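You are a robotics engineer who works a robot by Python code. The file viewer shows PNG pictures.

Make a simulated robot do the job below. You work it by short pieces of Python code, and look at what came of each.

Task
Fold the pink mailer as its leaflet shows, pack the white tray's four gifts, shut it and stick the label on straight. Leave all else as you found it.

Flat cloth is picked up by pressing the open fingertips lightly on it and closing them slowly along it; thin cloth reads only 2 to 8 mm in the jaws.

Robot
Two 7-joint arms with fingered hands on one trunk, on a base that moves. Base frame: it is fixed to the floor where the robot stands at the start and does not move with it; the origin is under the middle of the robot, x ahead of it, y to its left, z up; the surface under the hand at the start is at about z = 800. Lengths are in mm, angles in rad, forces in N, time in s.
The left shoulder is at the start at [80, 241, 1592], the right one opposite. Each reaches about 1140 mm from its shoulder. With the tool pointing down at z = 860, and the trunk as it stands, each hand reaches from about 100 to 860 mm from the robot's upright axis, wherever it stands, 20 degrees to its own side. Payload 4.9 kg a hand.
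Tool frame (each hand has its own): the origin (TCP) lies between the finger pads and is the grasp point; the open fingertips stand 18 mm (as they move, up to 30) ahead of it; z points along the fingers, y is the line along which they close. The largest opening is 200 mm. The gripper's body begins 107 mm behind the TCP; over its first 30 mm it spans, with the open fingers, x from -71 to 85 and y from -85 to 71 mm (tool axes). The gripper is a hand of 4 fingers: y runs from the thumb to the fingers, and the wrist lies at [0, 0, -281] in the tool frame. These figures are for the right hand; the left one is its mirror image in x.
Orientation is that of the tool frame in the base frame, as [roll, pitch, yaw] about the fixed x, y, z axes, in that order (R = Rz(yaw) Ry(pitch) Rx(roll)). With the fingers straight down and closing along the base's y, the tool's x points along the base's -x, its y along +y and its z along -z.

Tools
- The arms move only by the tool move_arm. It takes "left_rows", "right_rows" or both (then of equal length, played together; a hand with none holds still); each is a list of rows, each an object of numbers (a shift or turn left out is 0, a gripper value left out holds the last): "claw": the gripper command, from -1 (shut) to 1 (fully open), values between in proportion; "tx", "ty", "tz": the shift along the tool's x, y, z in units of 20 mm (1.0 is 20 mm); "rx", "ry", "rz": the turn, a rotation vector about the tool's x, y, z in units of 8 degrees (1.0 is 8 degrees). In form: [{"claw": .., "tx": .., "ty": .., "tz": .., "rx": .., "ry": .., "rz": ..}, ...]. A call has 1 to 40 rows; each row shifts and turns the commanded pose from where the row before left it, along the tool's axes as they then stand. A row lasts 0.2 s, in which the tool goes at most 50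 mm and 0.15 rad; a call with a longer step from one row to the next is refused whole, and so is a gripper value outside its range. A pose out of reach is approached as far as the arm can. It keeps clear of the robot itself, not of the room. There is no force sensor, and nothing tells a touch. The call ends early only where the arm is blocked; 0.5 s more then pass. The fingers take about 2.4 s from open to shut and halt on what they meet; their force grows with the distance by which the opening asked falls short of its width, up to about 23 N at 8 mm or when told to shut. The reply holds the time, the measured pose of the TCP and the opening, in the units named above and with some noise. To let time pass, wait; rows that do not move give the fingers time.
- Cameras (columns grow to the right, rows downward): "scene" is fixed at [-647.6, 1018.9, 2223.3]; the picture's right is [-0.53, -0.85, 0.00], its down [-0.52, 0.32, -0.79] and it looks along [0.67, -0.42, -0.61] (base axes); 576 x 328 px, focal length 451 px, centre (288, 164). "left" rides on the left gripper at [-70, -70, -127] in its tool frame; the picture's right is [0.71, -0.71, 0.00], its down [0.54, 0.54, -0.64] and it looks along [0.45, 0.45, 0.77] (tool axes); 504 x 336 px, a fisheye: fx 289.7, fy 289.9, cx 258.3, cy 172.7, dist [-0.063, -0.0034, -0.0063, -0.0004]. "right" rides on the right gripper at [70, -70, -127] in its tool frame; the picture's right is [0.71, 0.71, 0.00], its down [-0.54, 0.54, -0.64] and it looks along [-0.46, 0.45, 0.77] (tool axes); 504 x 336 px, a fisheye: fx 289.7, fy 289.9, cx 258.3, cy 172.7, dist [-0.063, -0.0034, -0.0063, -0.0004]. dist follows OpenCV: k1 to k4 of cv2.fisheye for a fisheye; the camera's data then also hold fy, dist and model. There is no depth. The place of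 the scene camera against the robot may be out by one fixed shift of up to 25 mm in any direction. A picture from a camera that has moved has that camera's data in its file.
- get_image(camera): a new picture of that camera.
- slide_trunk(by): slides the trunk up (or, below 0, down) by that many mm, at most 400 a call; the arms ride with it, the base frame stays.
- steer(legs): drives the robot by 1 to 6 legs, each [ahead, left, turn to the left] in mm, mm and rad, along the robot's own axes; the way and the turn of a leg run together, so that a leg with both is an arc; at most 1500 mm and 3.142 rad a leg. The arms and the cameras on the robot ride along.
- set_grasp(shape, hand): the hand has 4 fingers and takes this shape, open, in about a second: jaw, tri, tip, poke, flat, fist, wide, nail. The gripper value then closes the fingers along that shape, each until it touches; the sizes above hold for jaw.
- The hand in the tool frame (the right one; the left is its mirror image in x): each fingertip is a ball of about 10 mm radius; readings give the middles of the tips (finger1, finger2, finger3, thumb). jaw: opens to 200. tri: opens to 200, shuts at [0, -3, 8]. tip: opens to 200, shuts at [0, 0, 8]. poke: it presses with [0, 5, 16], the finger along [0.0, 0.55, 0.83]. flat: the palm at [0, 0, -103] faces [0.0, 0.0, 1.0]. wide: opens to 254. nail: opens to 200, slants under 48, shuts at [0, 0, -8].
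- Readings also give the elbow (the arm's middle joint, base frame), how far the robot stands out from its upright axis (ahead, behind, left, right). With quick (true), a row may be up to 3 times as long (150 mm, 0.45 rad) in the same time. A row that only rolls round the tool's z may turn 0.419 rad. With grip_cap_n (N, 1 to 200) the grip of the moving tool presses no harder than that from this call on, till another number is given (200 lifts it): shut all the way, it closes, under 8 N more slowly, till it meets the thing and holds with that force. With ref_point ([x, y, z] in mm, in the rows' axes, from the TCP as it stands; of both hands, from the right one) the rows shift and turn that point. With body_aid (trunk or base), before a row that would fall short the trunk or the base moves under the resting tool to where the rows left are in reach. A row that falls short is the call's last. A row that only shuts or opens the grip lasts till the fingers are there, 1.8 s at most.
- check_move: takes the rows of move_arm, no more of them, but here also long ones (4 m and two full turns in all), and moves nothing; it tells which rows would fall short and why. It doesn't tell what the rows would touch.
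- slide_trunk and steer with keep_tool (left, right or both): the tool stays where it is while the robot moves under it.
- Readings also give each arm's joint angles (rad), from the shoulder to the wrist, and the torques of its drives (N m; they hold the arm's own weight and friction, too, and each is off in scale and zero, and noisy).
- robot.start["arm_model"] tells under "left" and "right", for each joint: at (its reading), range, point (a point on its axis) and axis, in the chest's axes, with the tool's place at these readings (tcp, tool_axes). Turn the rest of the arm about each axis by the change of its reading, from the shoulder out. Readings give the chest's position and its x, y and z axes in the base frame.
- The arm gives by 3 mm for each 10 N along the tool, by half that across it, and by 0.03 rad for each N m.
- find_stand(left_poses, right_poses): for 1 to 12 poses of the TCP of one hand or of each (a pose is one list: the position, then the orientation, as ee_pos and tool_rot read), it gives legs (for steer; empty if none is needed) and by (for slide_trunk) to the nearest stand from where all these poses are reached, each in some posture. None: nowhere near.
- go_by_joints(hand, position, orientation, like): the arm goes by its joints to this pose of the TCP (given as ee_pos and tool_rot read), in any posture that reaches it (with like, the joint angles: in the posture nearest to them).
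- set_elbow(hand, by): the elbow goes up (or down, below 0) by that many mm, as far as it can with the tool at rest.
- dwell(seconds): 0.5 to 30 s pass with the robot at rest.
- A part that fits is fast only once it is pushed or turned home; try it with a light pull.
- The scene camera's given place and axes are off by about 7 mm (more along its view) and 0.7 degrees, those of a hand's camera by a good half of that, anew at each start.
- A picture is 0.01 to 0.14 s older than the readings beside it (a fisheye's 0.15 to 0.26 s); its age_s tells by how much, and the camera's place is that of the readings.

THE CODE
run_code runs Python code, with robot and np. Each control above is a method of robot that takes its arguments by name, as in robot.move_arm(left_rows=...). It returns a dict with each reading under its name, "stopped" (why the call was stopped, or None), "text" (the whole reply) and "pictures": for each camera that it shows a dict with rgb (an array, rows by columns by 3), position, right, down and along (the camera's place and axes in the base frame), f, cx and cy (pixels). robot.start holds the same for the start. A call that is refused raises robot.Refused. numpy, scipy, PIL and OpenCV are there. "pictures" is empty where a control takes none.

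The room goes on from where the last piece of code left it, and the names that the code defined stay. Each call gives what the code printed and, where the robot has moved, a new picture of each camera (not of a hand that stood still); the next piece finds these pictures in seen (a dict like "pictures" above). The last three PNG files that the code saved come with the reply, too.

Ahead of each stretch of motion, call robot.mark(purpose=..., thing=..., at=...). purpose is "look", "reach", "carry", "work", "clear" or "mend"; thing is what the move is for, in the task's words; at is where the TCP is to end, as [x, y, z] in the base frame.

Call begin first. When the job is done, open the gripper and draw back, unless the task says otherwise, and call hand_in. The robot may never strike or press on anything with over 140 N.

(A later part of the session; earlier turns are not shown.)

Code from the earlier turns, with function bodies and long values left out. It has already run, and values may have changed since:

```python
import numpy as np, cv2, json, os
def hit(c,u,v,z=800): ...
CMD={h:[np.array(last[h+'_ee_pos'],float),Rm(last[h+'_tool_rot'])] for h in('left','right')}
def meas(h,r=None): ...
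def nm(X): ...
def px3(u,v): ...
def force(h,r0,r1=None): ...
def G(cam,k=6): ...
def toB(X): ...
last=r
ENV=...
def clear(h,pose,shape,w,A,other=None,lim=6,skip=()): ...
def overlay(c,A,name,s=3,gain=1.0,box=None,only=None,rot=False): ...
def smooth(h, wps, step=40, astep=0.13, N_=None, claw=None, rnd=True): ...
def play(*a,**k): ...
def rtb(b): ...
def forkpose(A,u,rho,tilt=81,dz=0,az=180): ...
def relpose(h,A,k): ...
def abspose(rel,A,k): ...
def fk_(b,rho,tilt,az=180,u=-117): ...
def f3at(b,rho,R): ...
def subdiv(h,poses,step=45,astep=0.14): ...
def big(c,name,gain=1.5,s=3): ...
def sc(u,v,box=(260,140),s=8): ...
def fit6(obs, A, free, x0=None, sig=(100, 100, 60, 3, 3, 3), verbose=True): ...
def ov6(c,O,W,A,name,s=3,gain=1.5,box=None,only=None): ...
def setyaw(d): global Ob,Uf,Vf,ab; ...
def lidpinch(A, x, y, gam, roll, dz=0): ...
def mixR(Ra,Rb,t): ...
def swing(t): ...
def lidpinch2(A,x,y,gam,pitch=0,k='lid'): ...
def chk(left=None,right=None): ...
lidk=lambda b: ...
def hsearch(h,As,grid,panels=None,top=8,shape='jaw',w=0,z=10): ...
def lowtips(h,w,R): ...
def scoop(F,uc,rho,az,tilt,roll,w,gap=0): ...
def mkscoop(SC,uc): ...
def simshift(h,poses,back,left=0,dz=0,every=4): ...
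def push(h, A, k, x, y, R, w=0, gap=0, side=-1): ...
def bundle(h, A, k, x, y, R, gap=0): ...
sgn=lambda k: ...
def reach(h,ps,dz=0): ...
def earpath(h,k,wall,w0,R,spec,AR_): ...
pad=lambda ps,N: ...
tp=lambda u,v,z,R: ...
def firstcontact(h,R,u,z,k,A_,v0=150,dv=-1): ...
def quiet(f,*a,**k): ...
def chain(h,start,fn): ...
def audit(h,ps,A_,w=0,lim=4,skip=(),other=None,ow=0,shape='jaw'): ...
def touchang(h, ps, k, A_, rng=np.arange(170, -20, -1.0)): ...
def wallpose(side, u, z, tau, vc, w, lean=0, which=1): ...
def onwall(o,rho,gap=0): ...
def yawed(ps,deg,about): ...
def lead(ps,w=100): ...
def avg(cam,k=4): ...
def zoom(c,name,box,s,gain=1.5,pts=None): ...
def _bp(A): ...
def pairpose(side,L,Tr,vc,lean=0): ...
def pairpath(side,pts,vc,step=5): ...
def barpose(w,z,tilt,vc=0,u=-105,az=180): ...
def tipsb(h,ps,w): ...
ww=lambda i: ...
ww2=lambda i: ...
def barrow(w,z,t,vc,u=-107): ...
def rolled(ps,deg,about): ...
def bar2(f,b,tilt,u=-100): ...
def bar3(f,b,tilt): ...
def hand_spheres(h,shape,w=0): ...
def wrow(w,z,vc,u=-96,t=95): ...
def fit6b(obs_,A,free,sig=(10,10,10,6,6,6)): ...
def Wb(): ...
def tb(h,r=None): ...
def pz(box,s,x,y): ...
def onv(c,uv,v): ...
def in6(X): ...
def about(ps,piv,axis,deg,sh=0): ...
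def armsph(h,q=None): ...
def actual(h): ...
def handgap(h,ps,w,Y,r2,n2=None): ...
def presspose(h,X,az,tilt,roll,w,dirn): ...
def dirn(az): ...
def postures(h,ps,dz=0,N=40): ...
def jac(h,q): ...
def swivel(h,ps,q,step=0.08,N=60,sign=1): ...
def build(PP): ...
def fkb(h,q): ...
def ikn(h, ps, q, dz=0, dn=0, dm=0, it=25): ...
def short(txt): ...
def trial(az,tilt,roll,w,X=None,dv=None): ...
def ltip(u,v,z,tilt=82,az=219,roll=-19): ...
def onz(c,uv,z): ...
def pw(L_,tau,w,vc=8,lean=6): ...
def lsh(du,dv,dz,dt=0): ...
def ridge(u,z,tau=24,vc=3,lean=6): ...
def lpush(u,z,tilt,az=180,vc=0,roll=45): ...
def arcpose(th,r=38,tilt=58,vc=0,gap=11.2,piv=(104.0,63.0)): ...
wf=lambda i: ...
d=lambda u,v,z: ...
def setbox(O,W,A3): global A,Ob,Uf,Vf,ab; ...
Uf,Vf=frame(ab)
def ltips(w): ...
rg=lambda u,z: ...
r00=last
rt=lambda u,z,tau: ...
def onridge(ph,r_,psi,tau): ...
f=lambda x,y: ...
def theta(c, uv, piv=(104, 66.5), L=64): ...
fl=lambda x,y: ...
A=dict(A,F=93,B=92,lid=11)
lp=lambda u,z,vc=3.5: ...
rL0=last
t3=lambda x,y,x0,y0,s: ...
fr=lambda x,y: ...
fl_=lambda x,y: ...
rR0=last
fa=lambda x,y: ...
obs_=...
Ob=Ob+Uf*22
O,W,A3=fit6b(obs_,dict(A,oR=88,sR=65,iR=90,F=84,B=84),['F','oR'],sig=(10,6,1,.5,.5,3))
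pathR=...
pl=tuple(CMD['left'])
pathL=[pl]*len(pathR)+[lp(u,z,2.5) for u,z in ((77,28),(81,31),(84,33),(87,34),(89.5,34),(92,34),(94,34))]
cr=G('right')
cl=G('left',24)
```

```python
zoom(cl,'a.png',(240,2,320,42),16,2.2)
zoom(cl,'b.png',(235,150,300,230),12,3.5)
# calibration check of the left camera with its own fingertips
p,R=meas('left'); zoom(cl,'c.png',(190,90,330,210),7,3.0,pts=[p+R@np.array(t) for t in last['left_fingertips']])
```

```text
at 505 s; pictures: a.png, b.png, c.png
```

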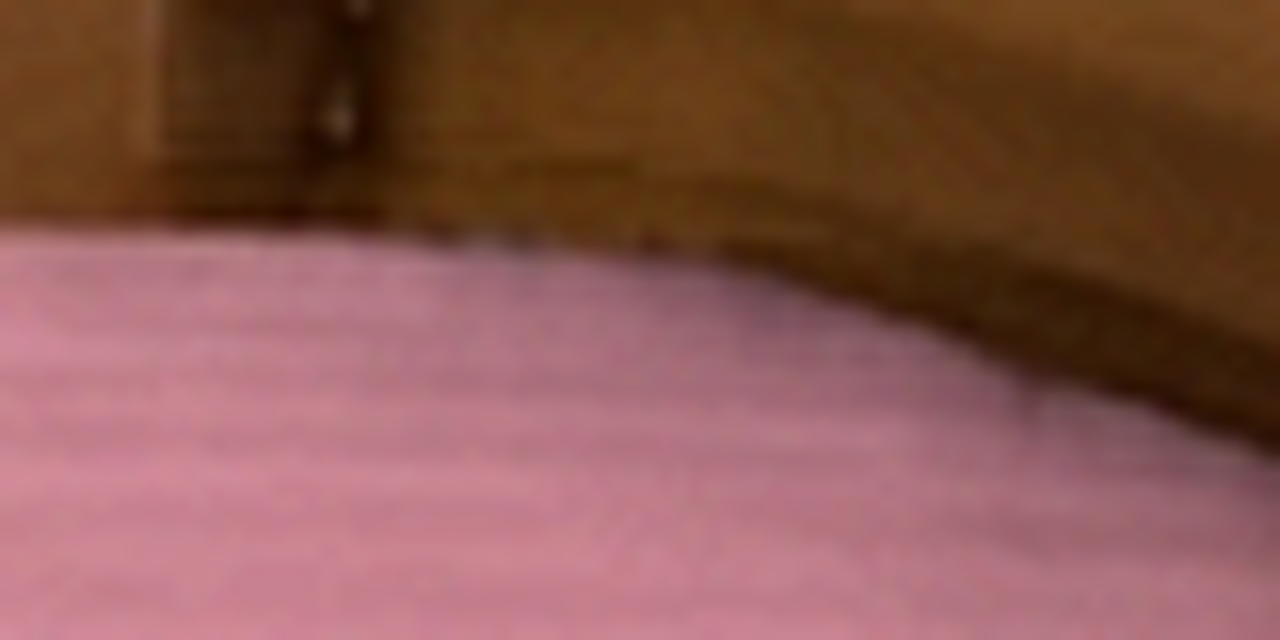

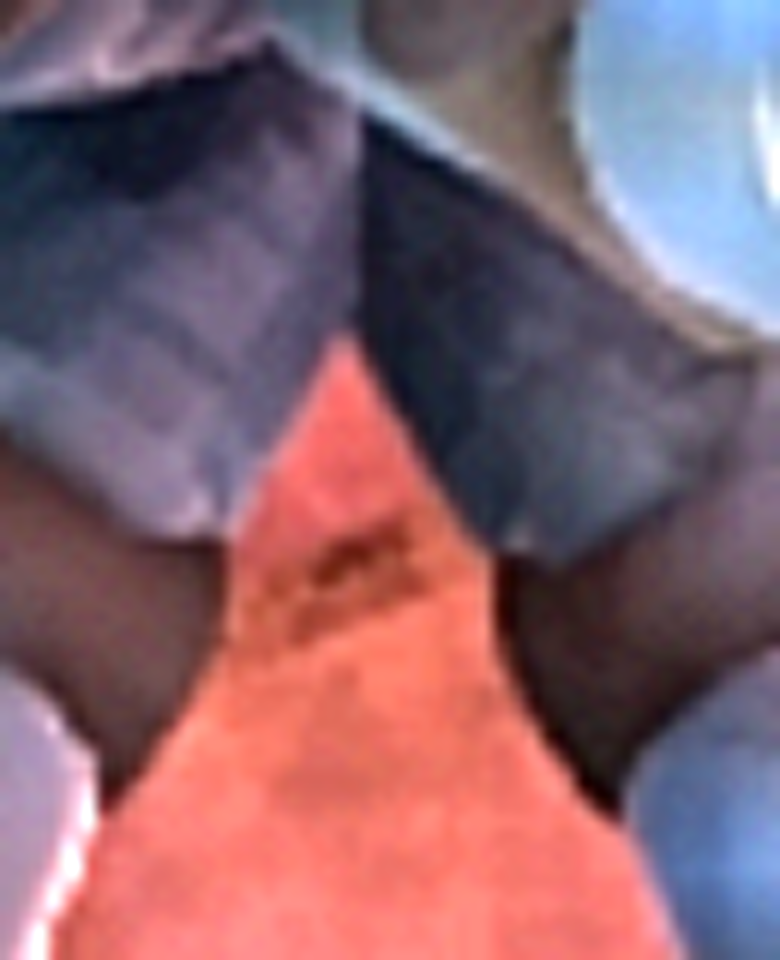

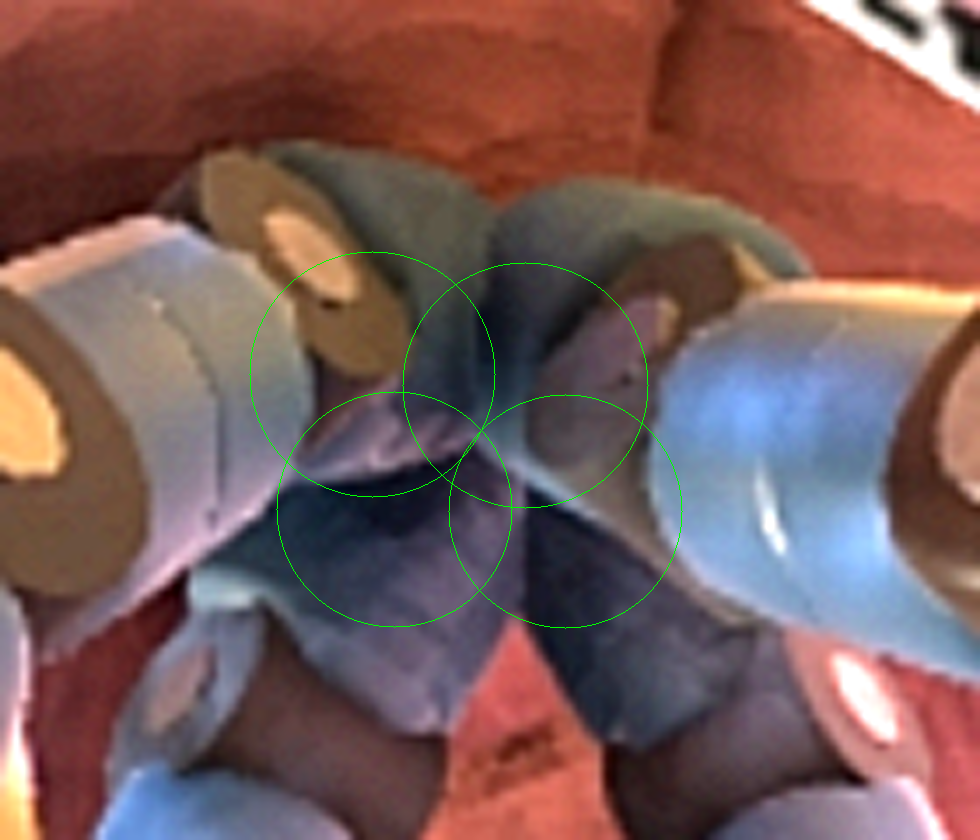

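```python
clA=cl
pathL=[lp(u,z,2.5) for u,z in ((94.6,35.5),(95.2,37),(95.6,38.5),(95.8,40))]
print(handgap('left',pathL[-1],0,*actual('right')))
r=play(left=pathL); print(tb('left'),tb('right'),force('left',rL0),force('right',rR0))
cl=G('left',16)
zoom(cl,'a.png',(110,0,360,200),5,2.2); zoom(cl,'b.png',(265,65,310,125),18,3.2)
```

```text
(7, 'f1m', 'f2tip')
  >> left joints allow a turn about the tool's z of: [6.283, -3.142]
left [717.3 -66.6 841.2] err [-0.6  1.8 -2.1] [ 0.4  0.3 -0.1] w 0.0 wide q [ 0.51  0.32 -1.16  1.5   1.01 -0.93 -0.14]
right [ 718.9 -112.5  882.8] err [ 2.3 -5.6  4.8] [ 0.  -0.2 -0.1] w 0.0 jaw q [ 0.52  0.26 -0.32  1.68  0.71 -1.96 -0.94]
t 506.4 stopped None
[[93.3 -4.1 38.5]
 [90.9  8.8 37.9]
 [83.2  9.2 25.5]
 [85.9 -3.7 28.5]] [[113.2 -21.   76.2]
 [109.8  -8.3  76.5]
 [122.2  -6.4  70.6]
 [124.2 -18.7  69.9]] [-11.   13.8  -4.8] [ 2.2 -9.8 16.4]
at 506 s; pictures: scene, left, a.png, b.png
```

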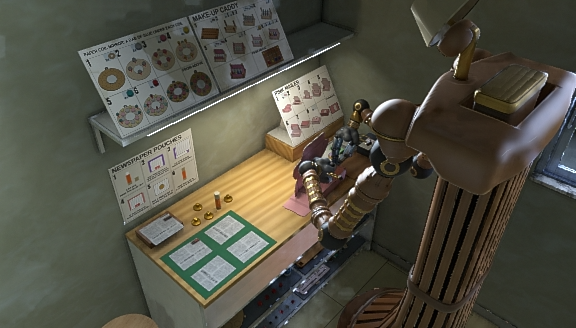

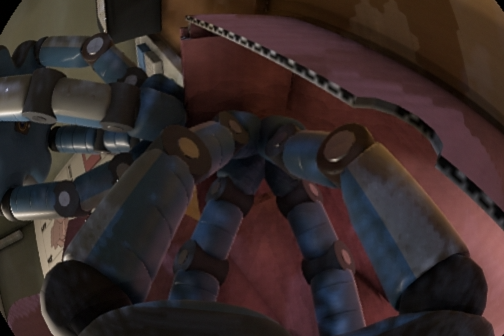

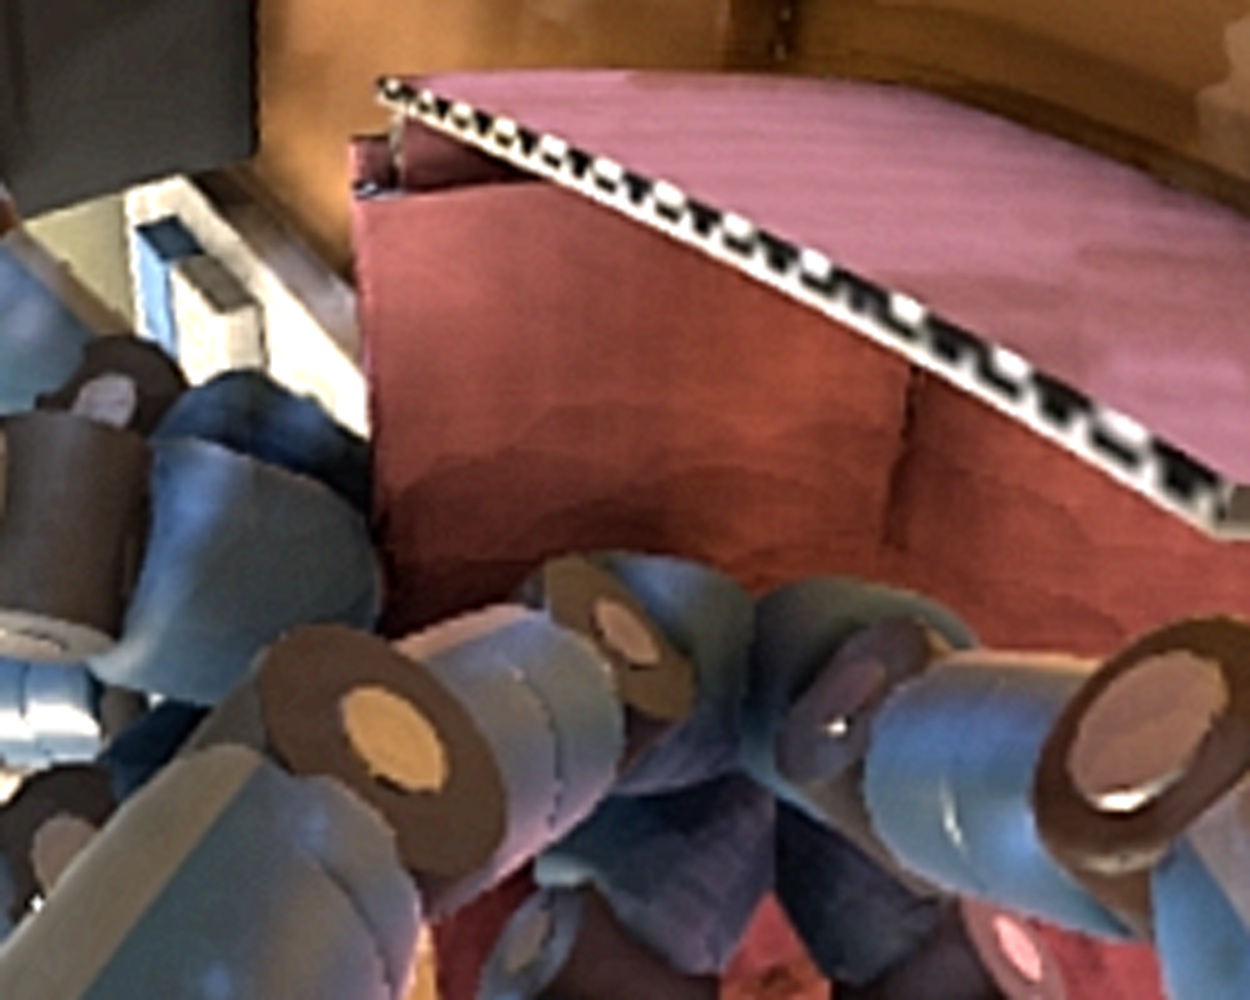

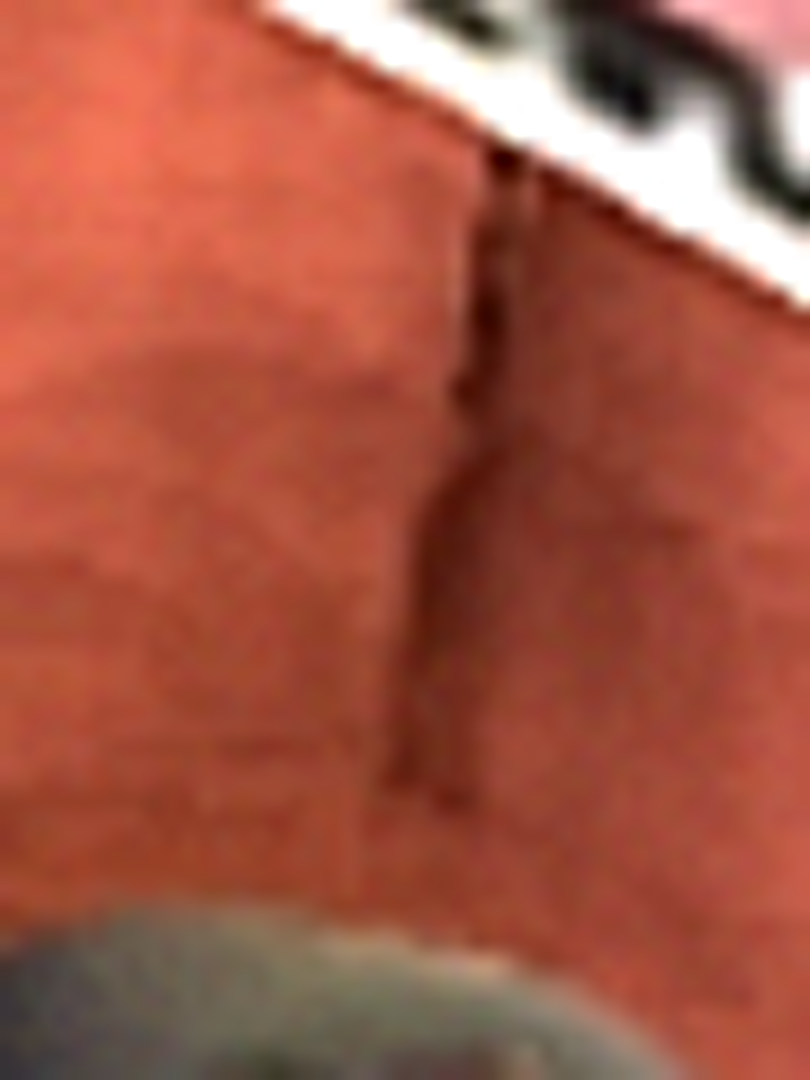

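```python
lp2=lambda u,z,k=1: lpush(u,z,56,183-2*k,2.5-k,45+9*k)
pathL=[lp2(93,37,.2),lp2(90.5,34,.4),lp2(88,31,.6),lp2(86,28,.8),lp2(85.5,26,1),lp2(85.5,26,1),lp2(85.5,26,1),lp2(85.5,26,1),lp2(85.5,26,1)]
pathR=[rt(119,64.5,33)]*4+[rt(118.8,63.5,29),rt(118.4,61.5,25),rt(118,59,22),rt(117.7,57,19),rt(117.5,55.5,18)]
print(clear('left',lp2(93,25),'jaw',0,dict(A,sR=90,iR=90),lim=6,skip=('iR','eFR','eBR','oR','sR'))[:4])
print(short(chk(left=pathL,right=pathR)))
robot.mark(purpose='work',thing='pink mailer: press the right wall top down',at=[float(x) for x in pathR[-1][0]])
r=play(left=pathL,right=pathR); print(tb('left'),tb('right'),force('left',rL0),force('right',r00))
cl=G('left',12); cr=G('right'); zoom(cr,'c.png',(150,0,400,170),5,1.9)
zoom(cl,'a.png',(110,0,360,200),5,2.2)
```

```text
[('lid', 'palm', 1), ('base', 'f3tip', 3), ('base', 'f3d', 3), ('base', 'thtip', 4)]
every row is in reach
  >> left joints allow a turn about the tool's z of: [3.142, -3.142]
  >> right joints allow a turn about the tool's z of: [4.014, -2.793]
left [710.3 -63.9 830.3] err [-1.9 -4.2  0.9] [-0.  -0.1 -0.3] w 0.0 wide q [ 0.5   0.31 -1.13  1.46  1.07 -0.95 -0.09]
right [ 717.1 -107.2  885.3] err [ 2.2 -4.1 17.1] [0.5 0.  0.1] w 0.0 jaw q [ 0.48  0.23 -0.39  1.81  0.46 -1.96 -0.87]
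t 509.2 stopped None
[[88.6 -8.5 28.8]
 [85.3  3.9 26.2]
 [77.8  2.4 13.8]
 [79.9 -9.3 19.1]] [[108.7 -20.3  76.2]
 [105.6  -7.5  75.8]
 [118.3  -6.1  73.9]
 [121.  -18.3  72.9]] [-4.5  1.6  0.2] [-2.5 -5.6 39.8]
at 509 s; pictures: scene, right, left, c.png, a.png
```

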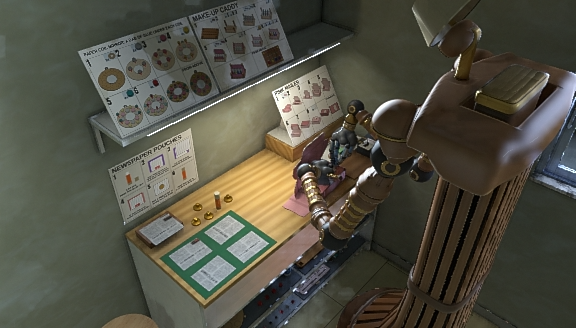

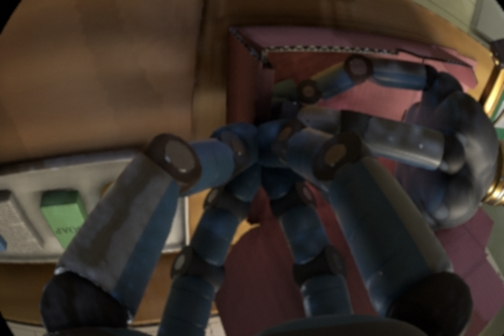

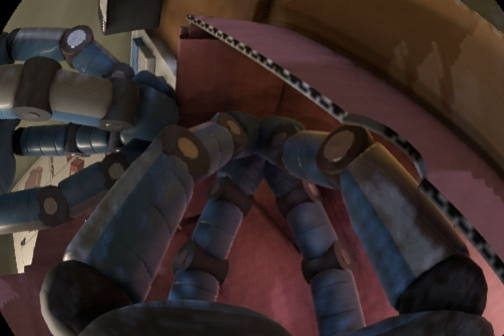

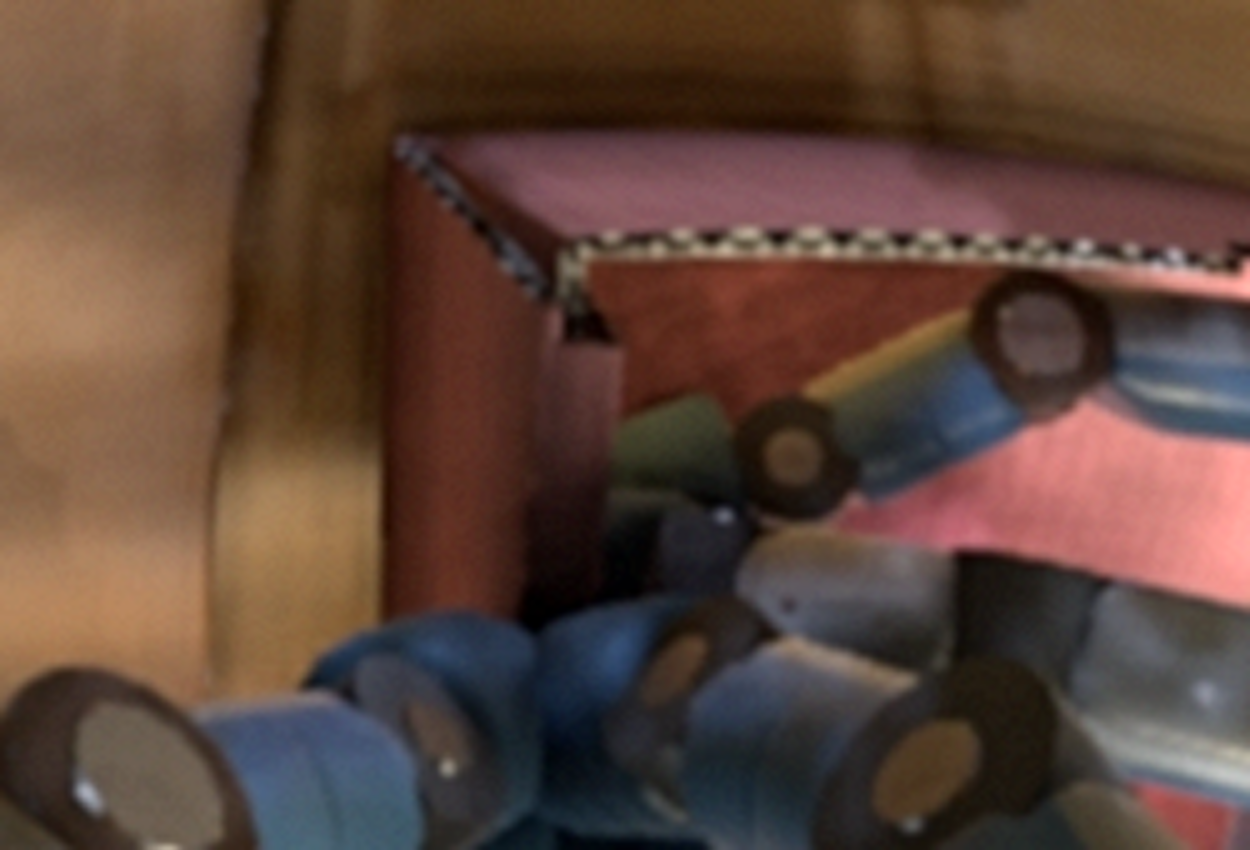

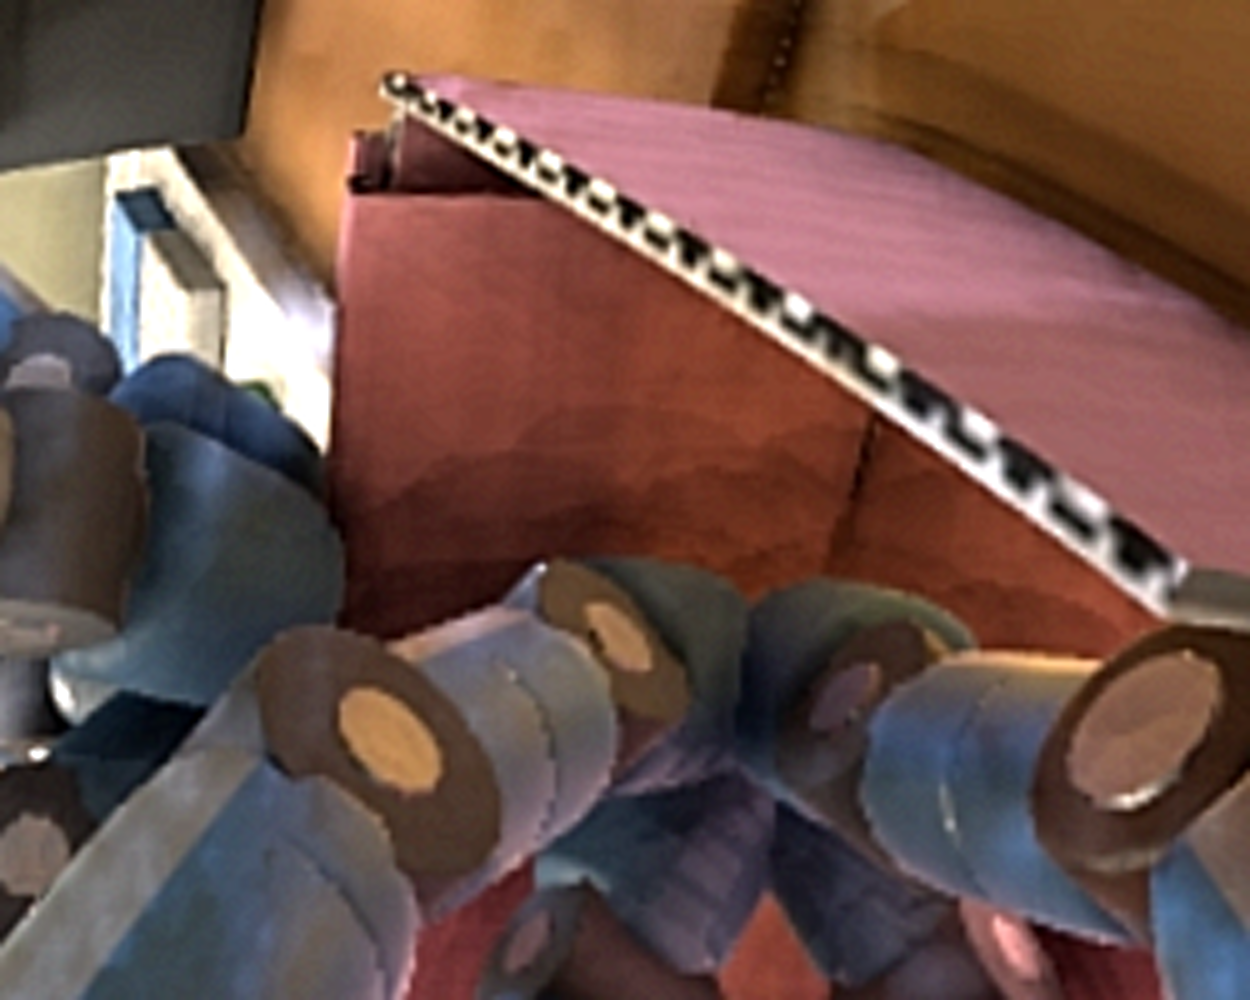

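```python
cl=G('left',24); clB=cl
zoom(cl,'a.png',(260,72,305,122),20,3.2); zoom(cl,'b.png',(250,8,330,48),16,2.2)
for xy in [(872,425),(858,470),(848,510),(832,555)]: print(onz(cl,fa(*xy),0).round(1))
print('base corner',onz(cl,fa(898,146),-2).round(1))
```

```text
[ 98.3 -36.7   0. ]
[ 99.  -30.2   0. ]
[ 99.1 -24.4   0. ]
[100.2 -17.3   0. ]
base corner [106.5 -70.3  -2. ]
at 509 s; pictures: a.png, b.png
```

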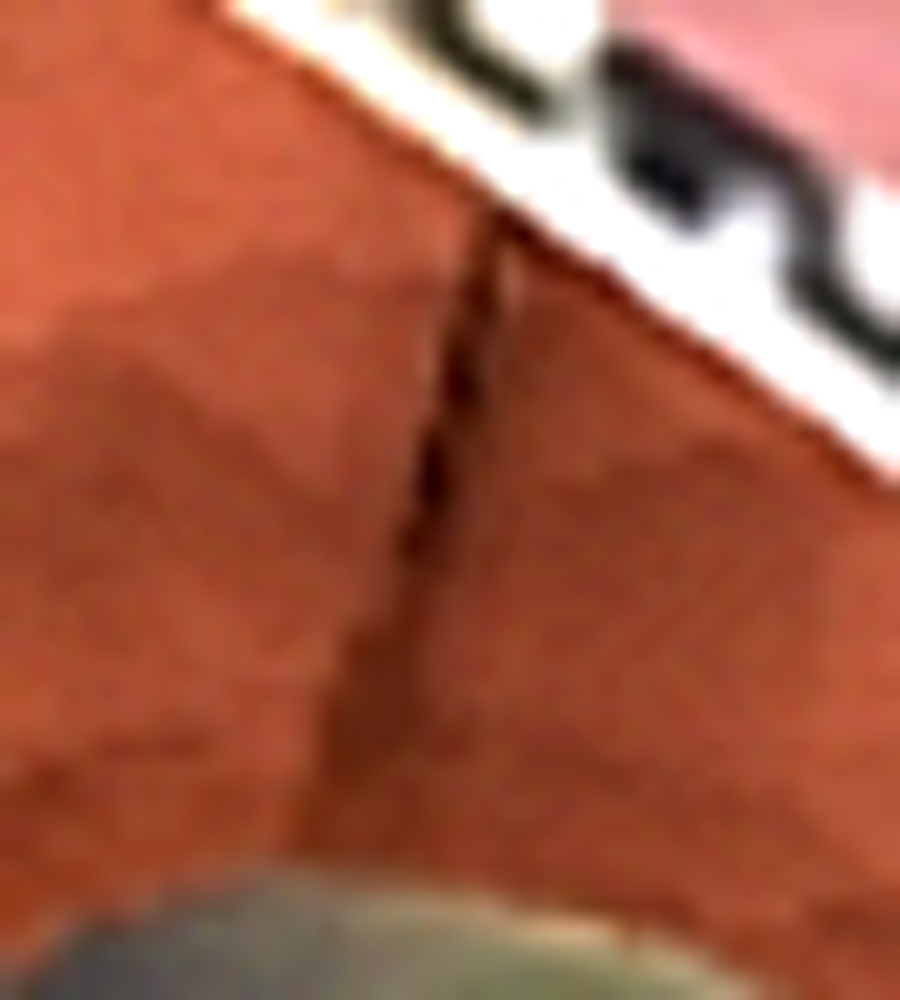

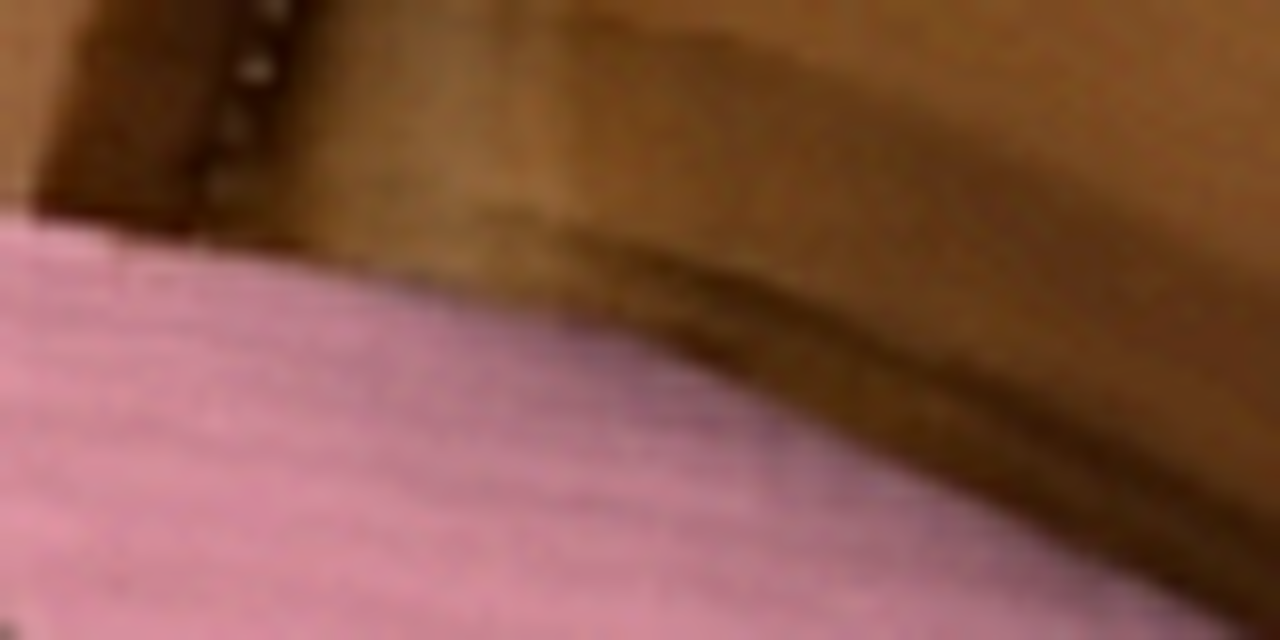

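```python
pathL=[lp2(u,26) for u in (87,88.5,90,91,92,92.5,92.5,92.5)]
pathR=[rt(117.5,55.5,18)]*3+[rt(117.5,54,15),rt(117.3,51.5,12),rt(117.2,49,10),rt(117,46.5,9),rt(117,44.5,8)]
print(short(chk(left=pathL,right=pathR)))
r=play(left=pathL,right=pathR); print(tb('left'),tb('right'),force('left',rL0),force('right',r00))
cl=G('left',16); cr=G('right'); zoom(cr,'c.png',(150,0,400,170),5,1.9)
zoom(cl,'a.png',(110,0,360,200),5,2.2); zoom(cl,'b.png',(260,72,305,122),20,3.2)
```

```text
every row is in reach
  >> left joints allow a turn about the tool's z of: [3.142, -3.142]
  >> right joints allow a turn about the tool's z of: [3.84, -2.269]
left [712.4 -65.3 831.1] err [-2.6  0.8  1.7] [ 0.  -0.2 -0.1] w 0.0 wide q [ 0.48  0.32 -1.13  1.45  1.07 -0.94 -0.08]
right [ 716.1 -103.8  887.3] err [ 1.9 -2.7 30.9] [ 1.  -1.7  0.1] w 0.0 jaw q [ 0.45  0.2  -0.45  1.87  0.27 -1.93 -0.85]
t 511.2 stopped None
[[90.7 -7.1 29.6]
 [87.4  5.3 27. ]
 [79.9  3.8 14.7]
 [81.8 -8.1 19.3]] [[107.3 -18.9  76.9]
 [103.1  -6.8  76.6]
 [117.   -6.   75.7]
 [119.3 -19.4  74.1]] [-8.1 10.  -1.3] [-1.4 -7.  67.3]
at 511 s; pictures: scene, right, c.png, a.png, b.png
```

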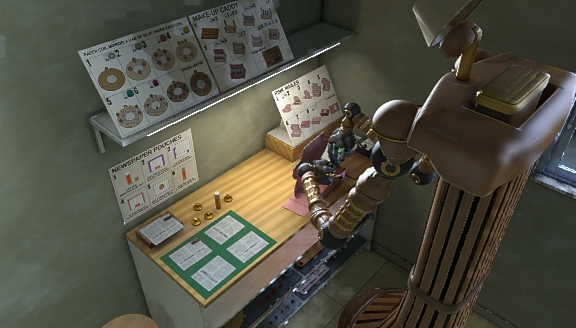

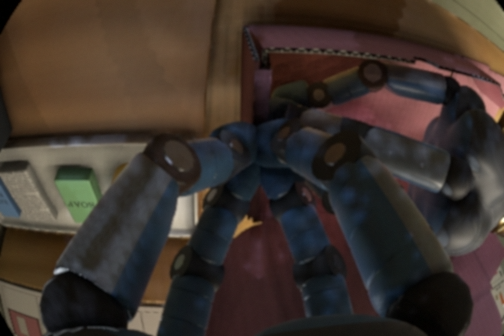

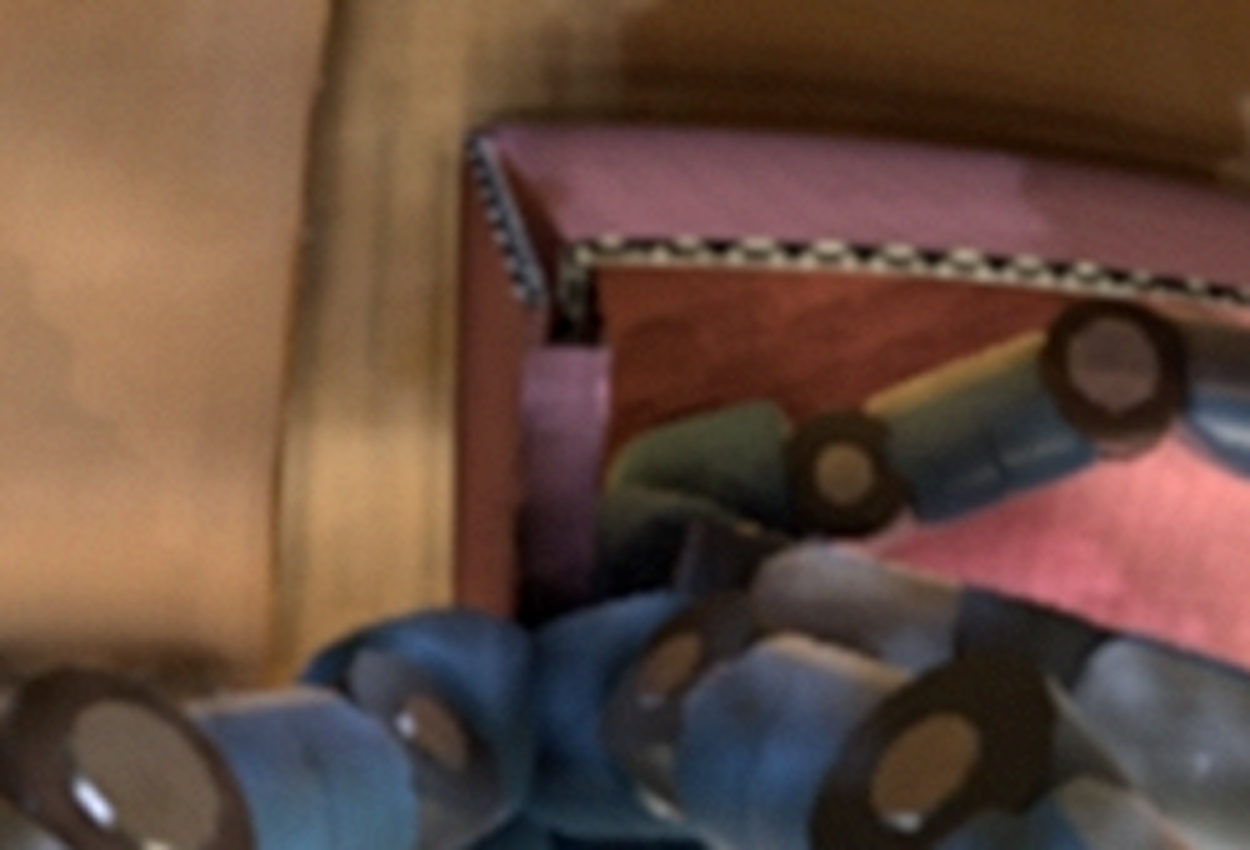

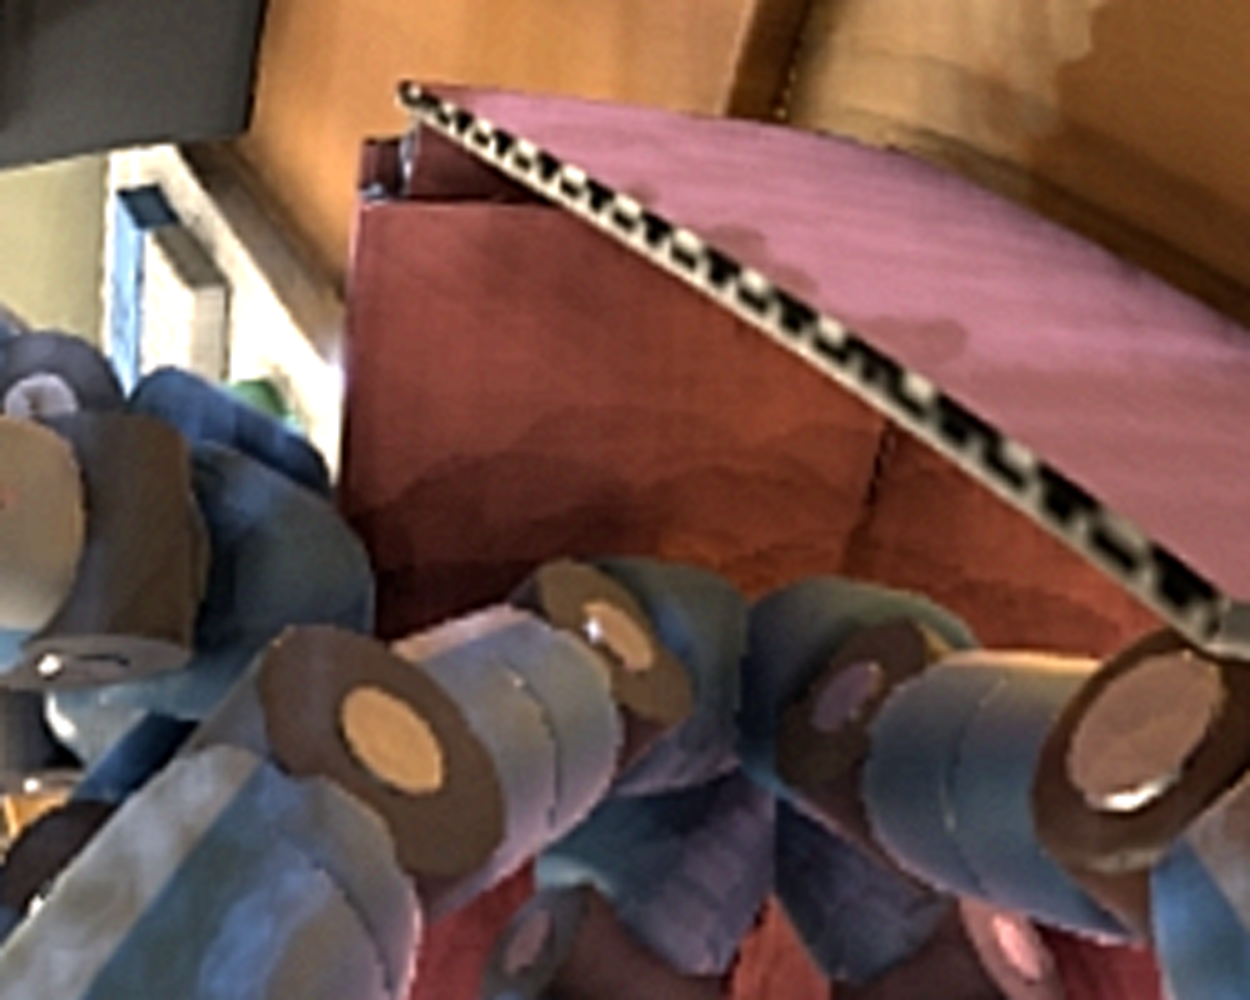

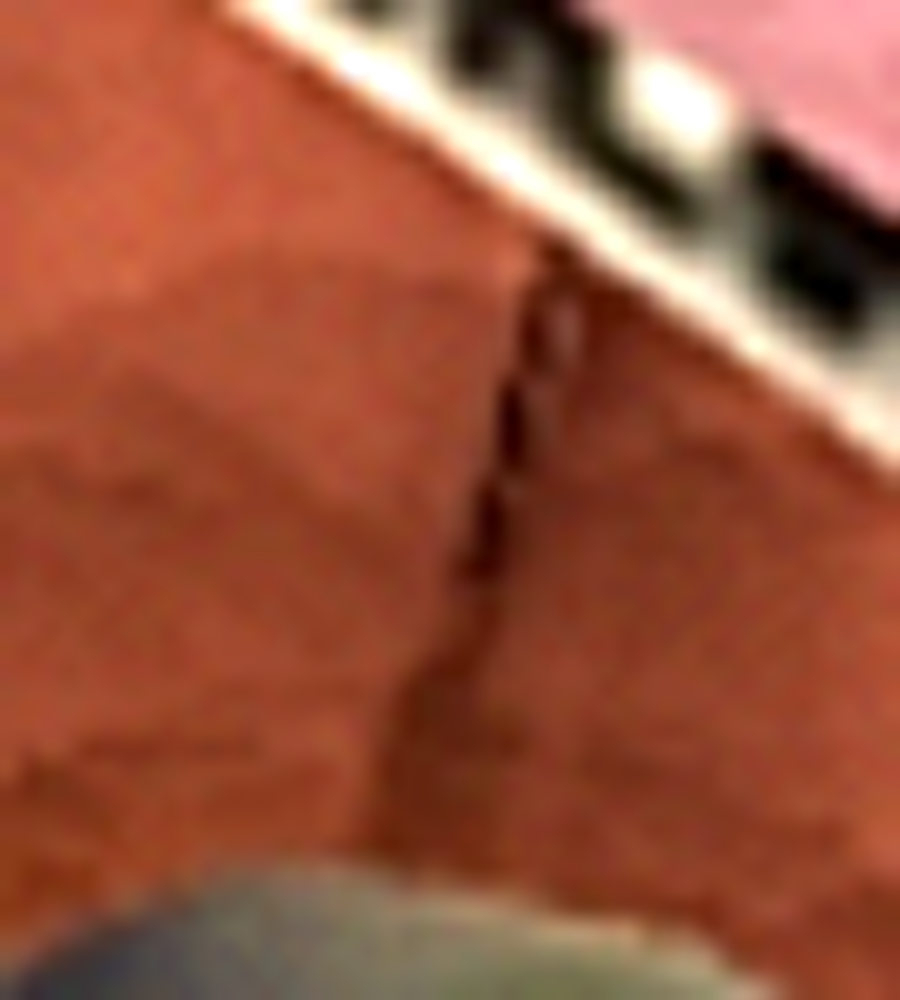

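```python
pathL=[lp2(u,z) for u,z in ((89,27),(85,29),(81,31),(78,33))]
robot.mark(purpose='mend',thing='pink mailer: test whether the right tabs hold',at=[float(x) for x in pathL[-1][0]])
r=play(left=pathL); print(tb('left'),tb('right'),force('left',rL0),force('right',r00))
cl=G('left',16); cr=G('right'); zoom(cr,'c.png',(150,0,400,170),5,1.9)
zoom(cl,'a.png',(110,0,360,200),5,2.2); zoom(cl,'b.png',(255,65,305,122),18,3.2)
```

```text
>> left joints allow a turn about the tool's z of: [3.142, -3.142]
left [706.9 -55.3 837.8] err [-2.2 -2.5  1.4] [-0.1 -0.2 -0.3] w 0.0 wide q [ 0.52  0.3  -1.13  1.48  1.06 -0.98 -0.09]
right [ 717.  -103.   885.2] err [ 2.8 -1.9 28.8] [ 1.3 -1.9  0.2] w 0.0 jaw q [ 0.45  0.2  -0.45  1.87  0.27 -1.92 -0.85]
t 513.0 stopped None
[[79.3 -8.1 36.3]
 [76.   4.4 33.7]
 [68.6  2.8 21.4]
 [70.3 -9.5 26.4]] [[107.  -17.7  74.8]
 [102.7  -5.6  74.6]
 [116.6  -4.9  73.6]
 [118.9 -18.2  71.9]] [-4.7  2.1  0.9] [ 1.  -1.7 66.5]
at 513 s; pictures: scene, left, c.png, a.png, b.png
```

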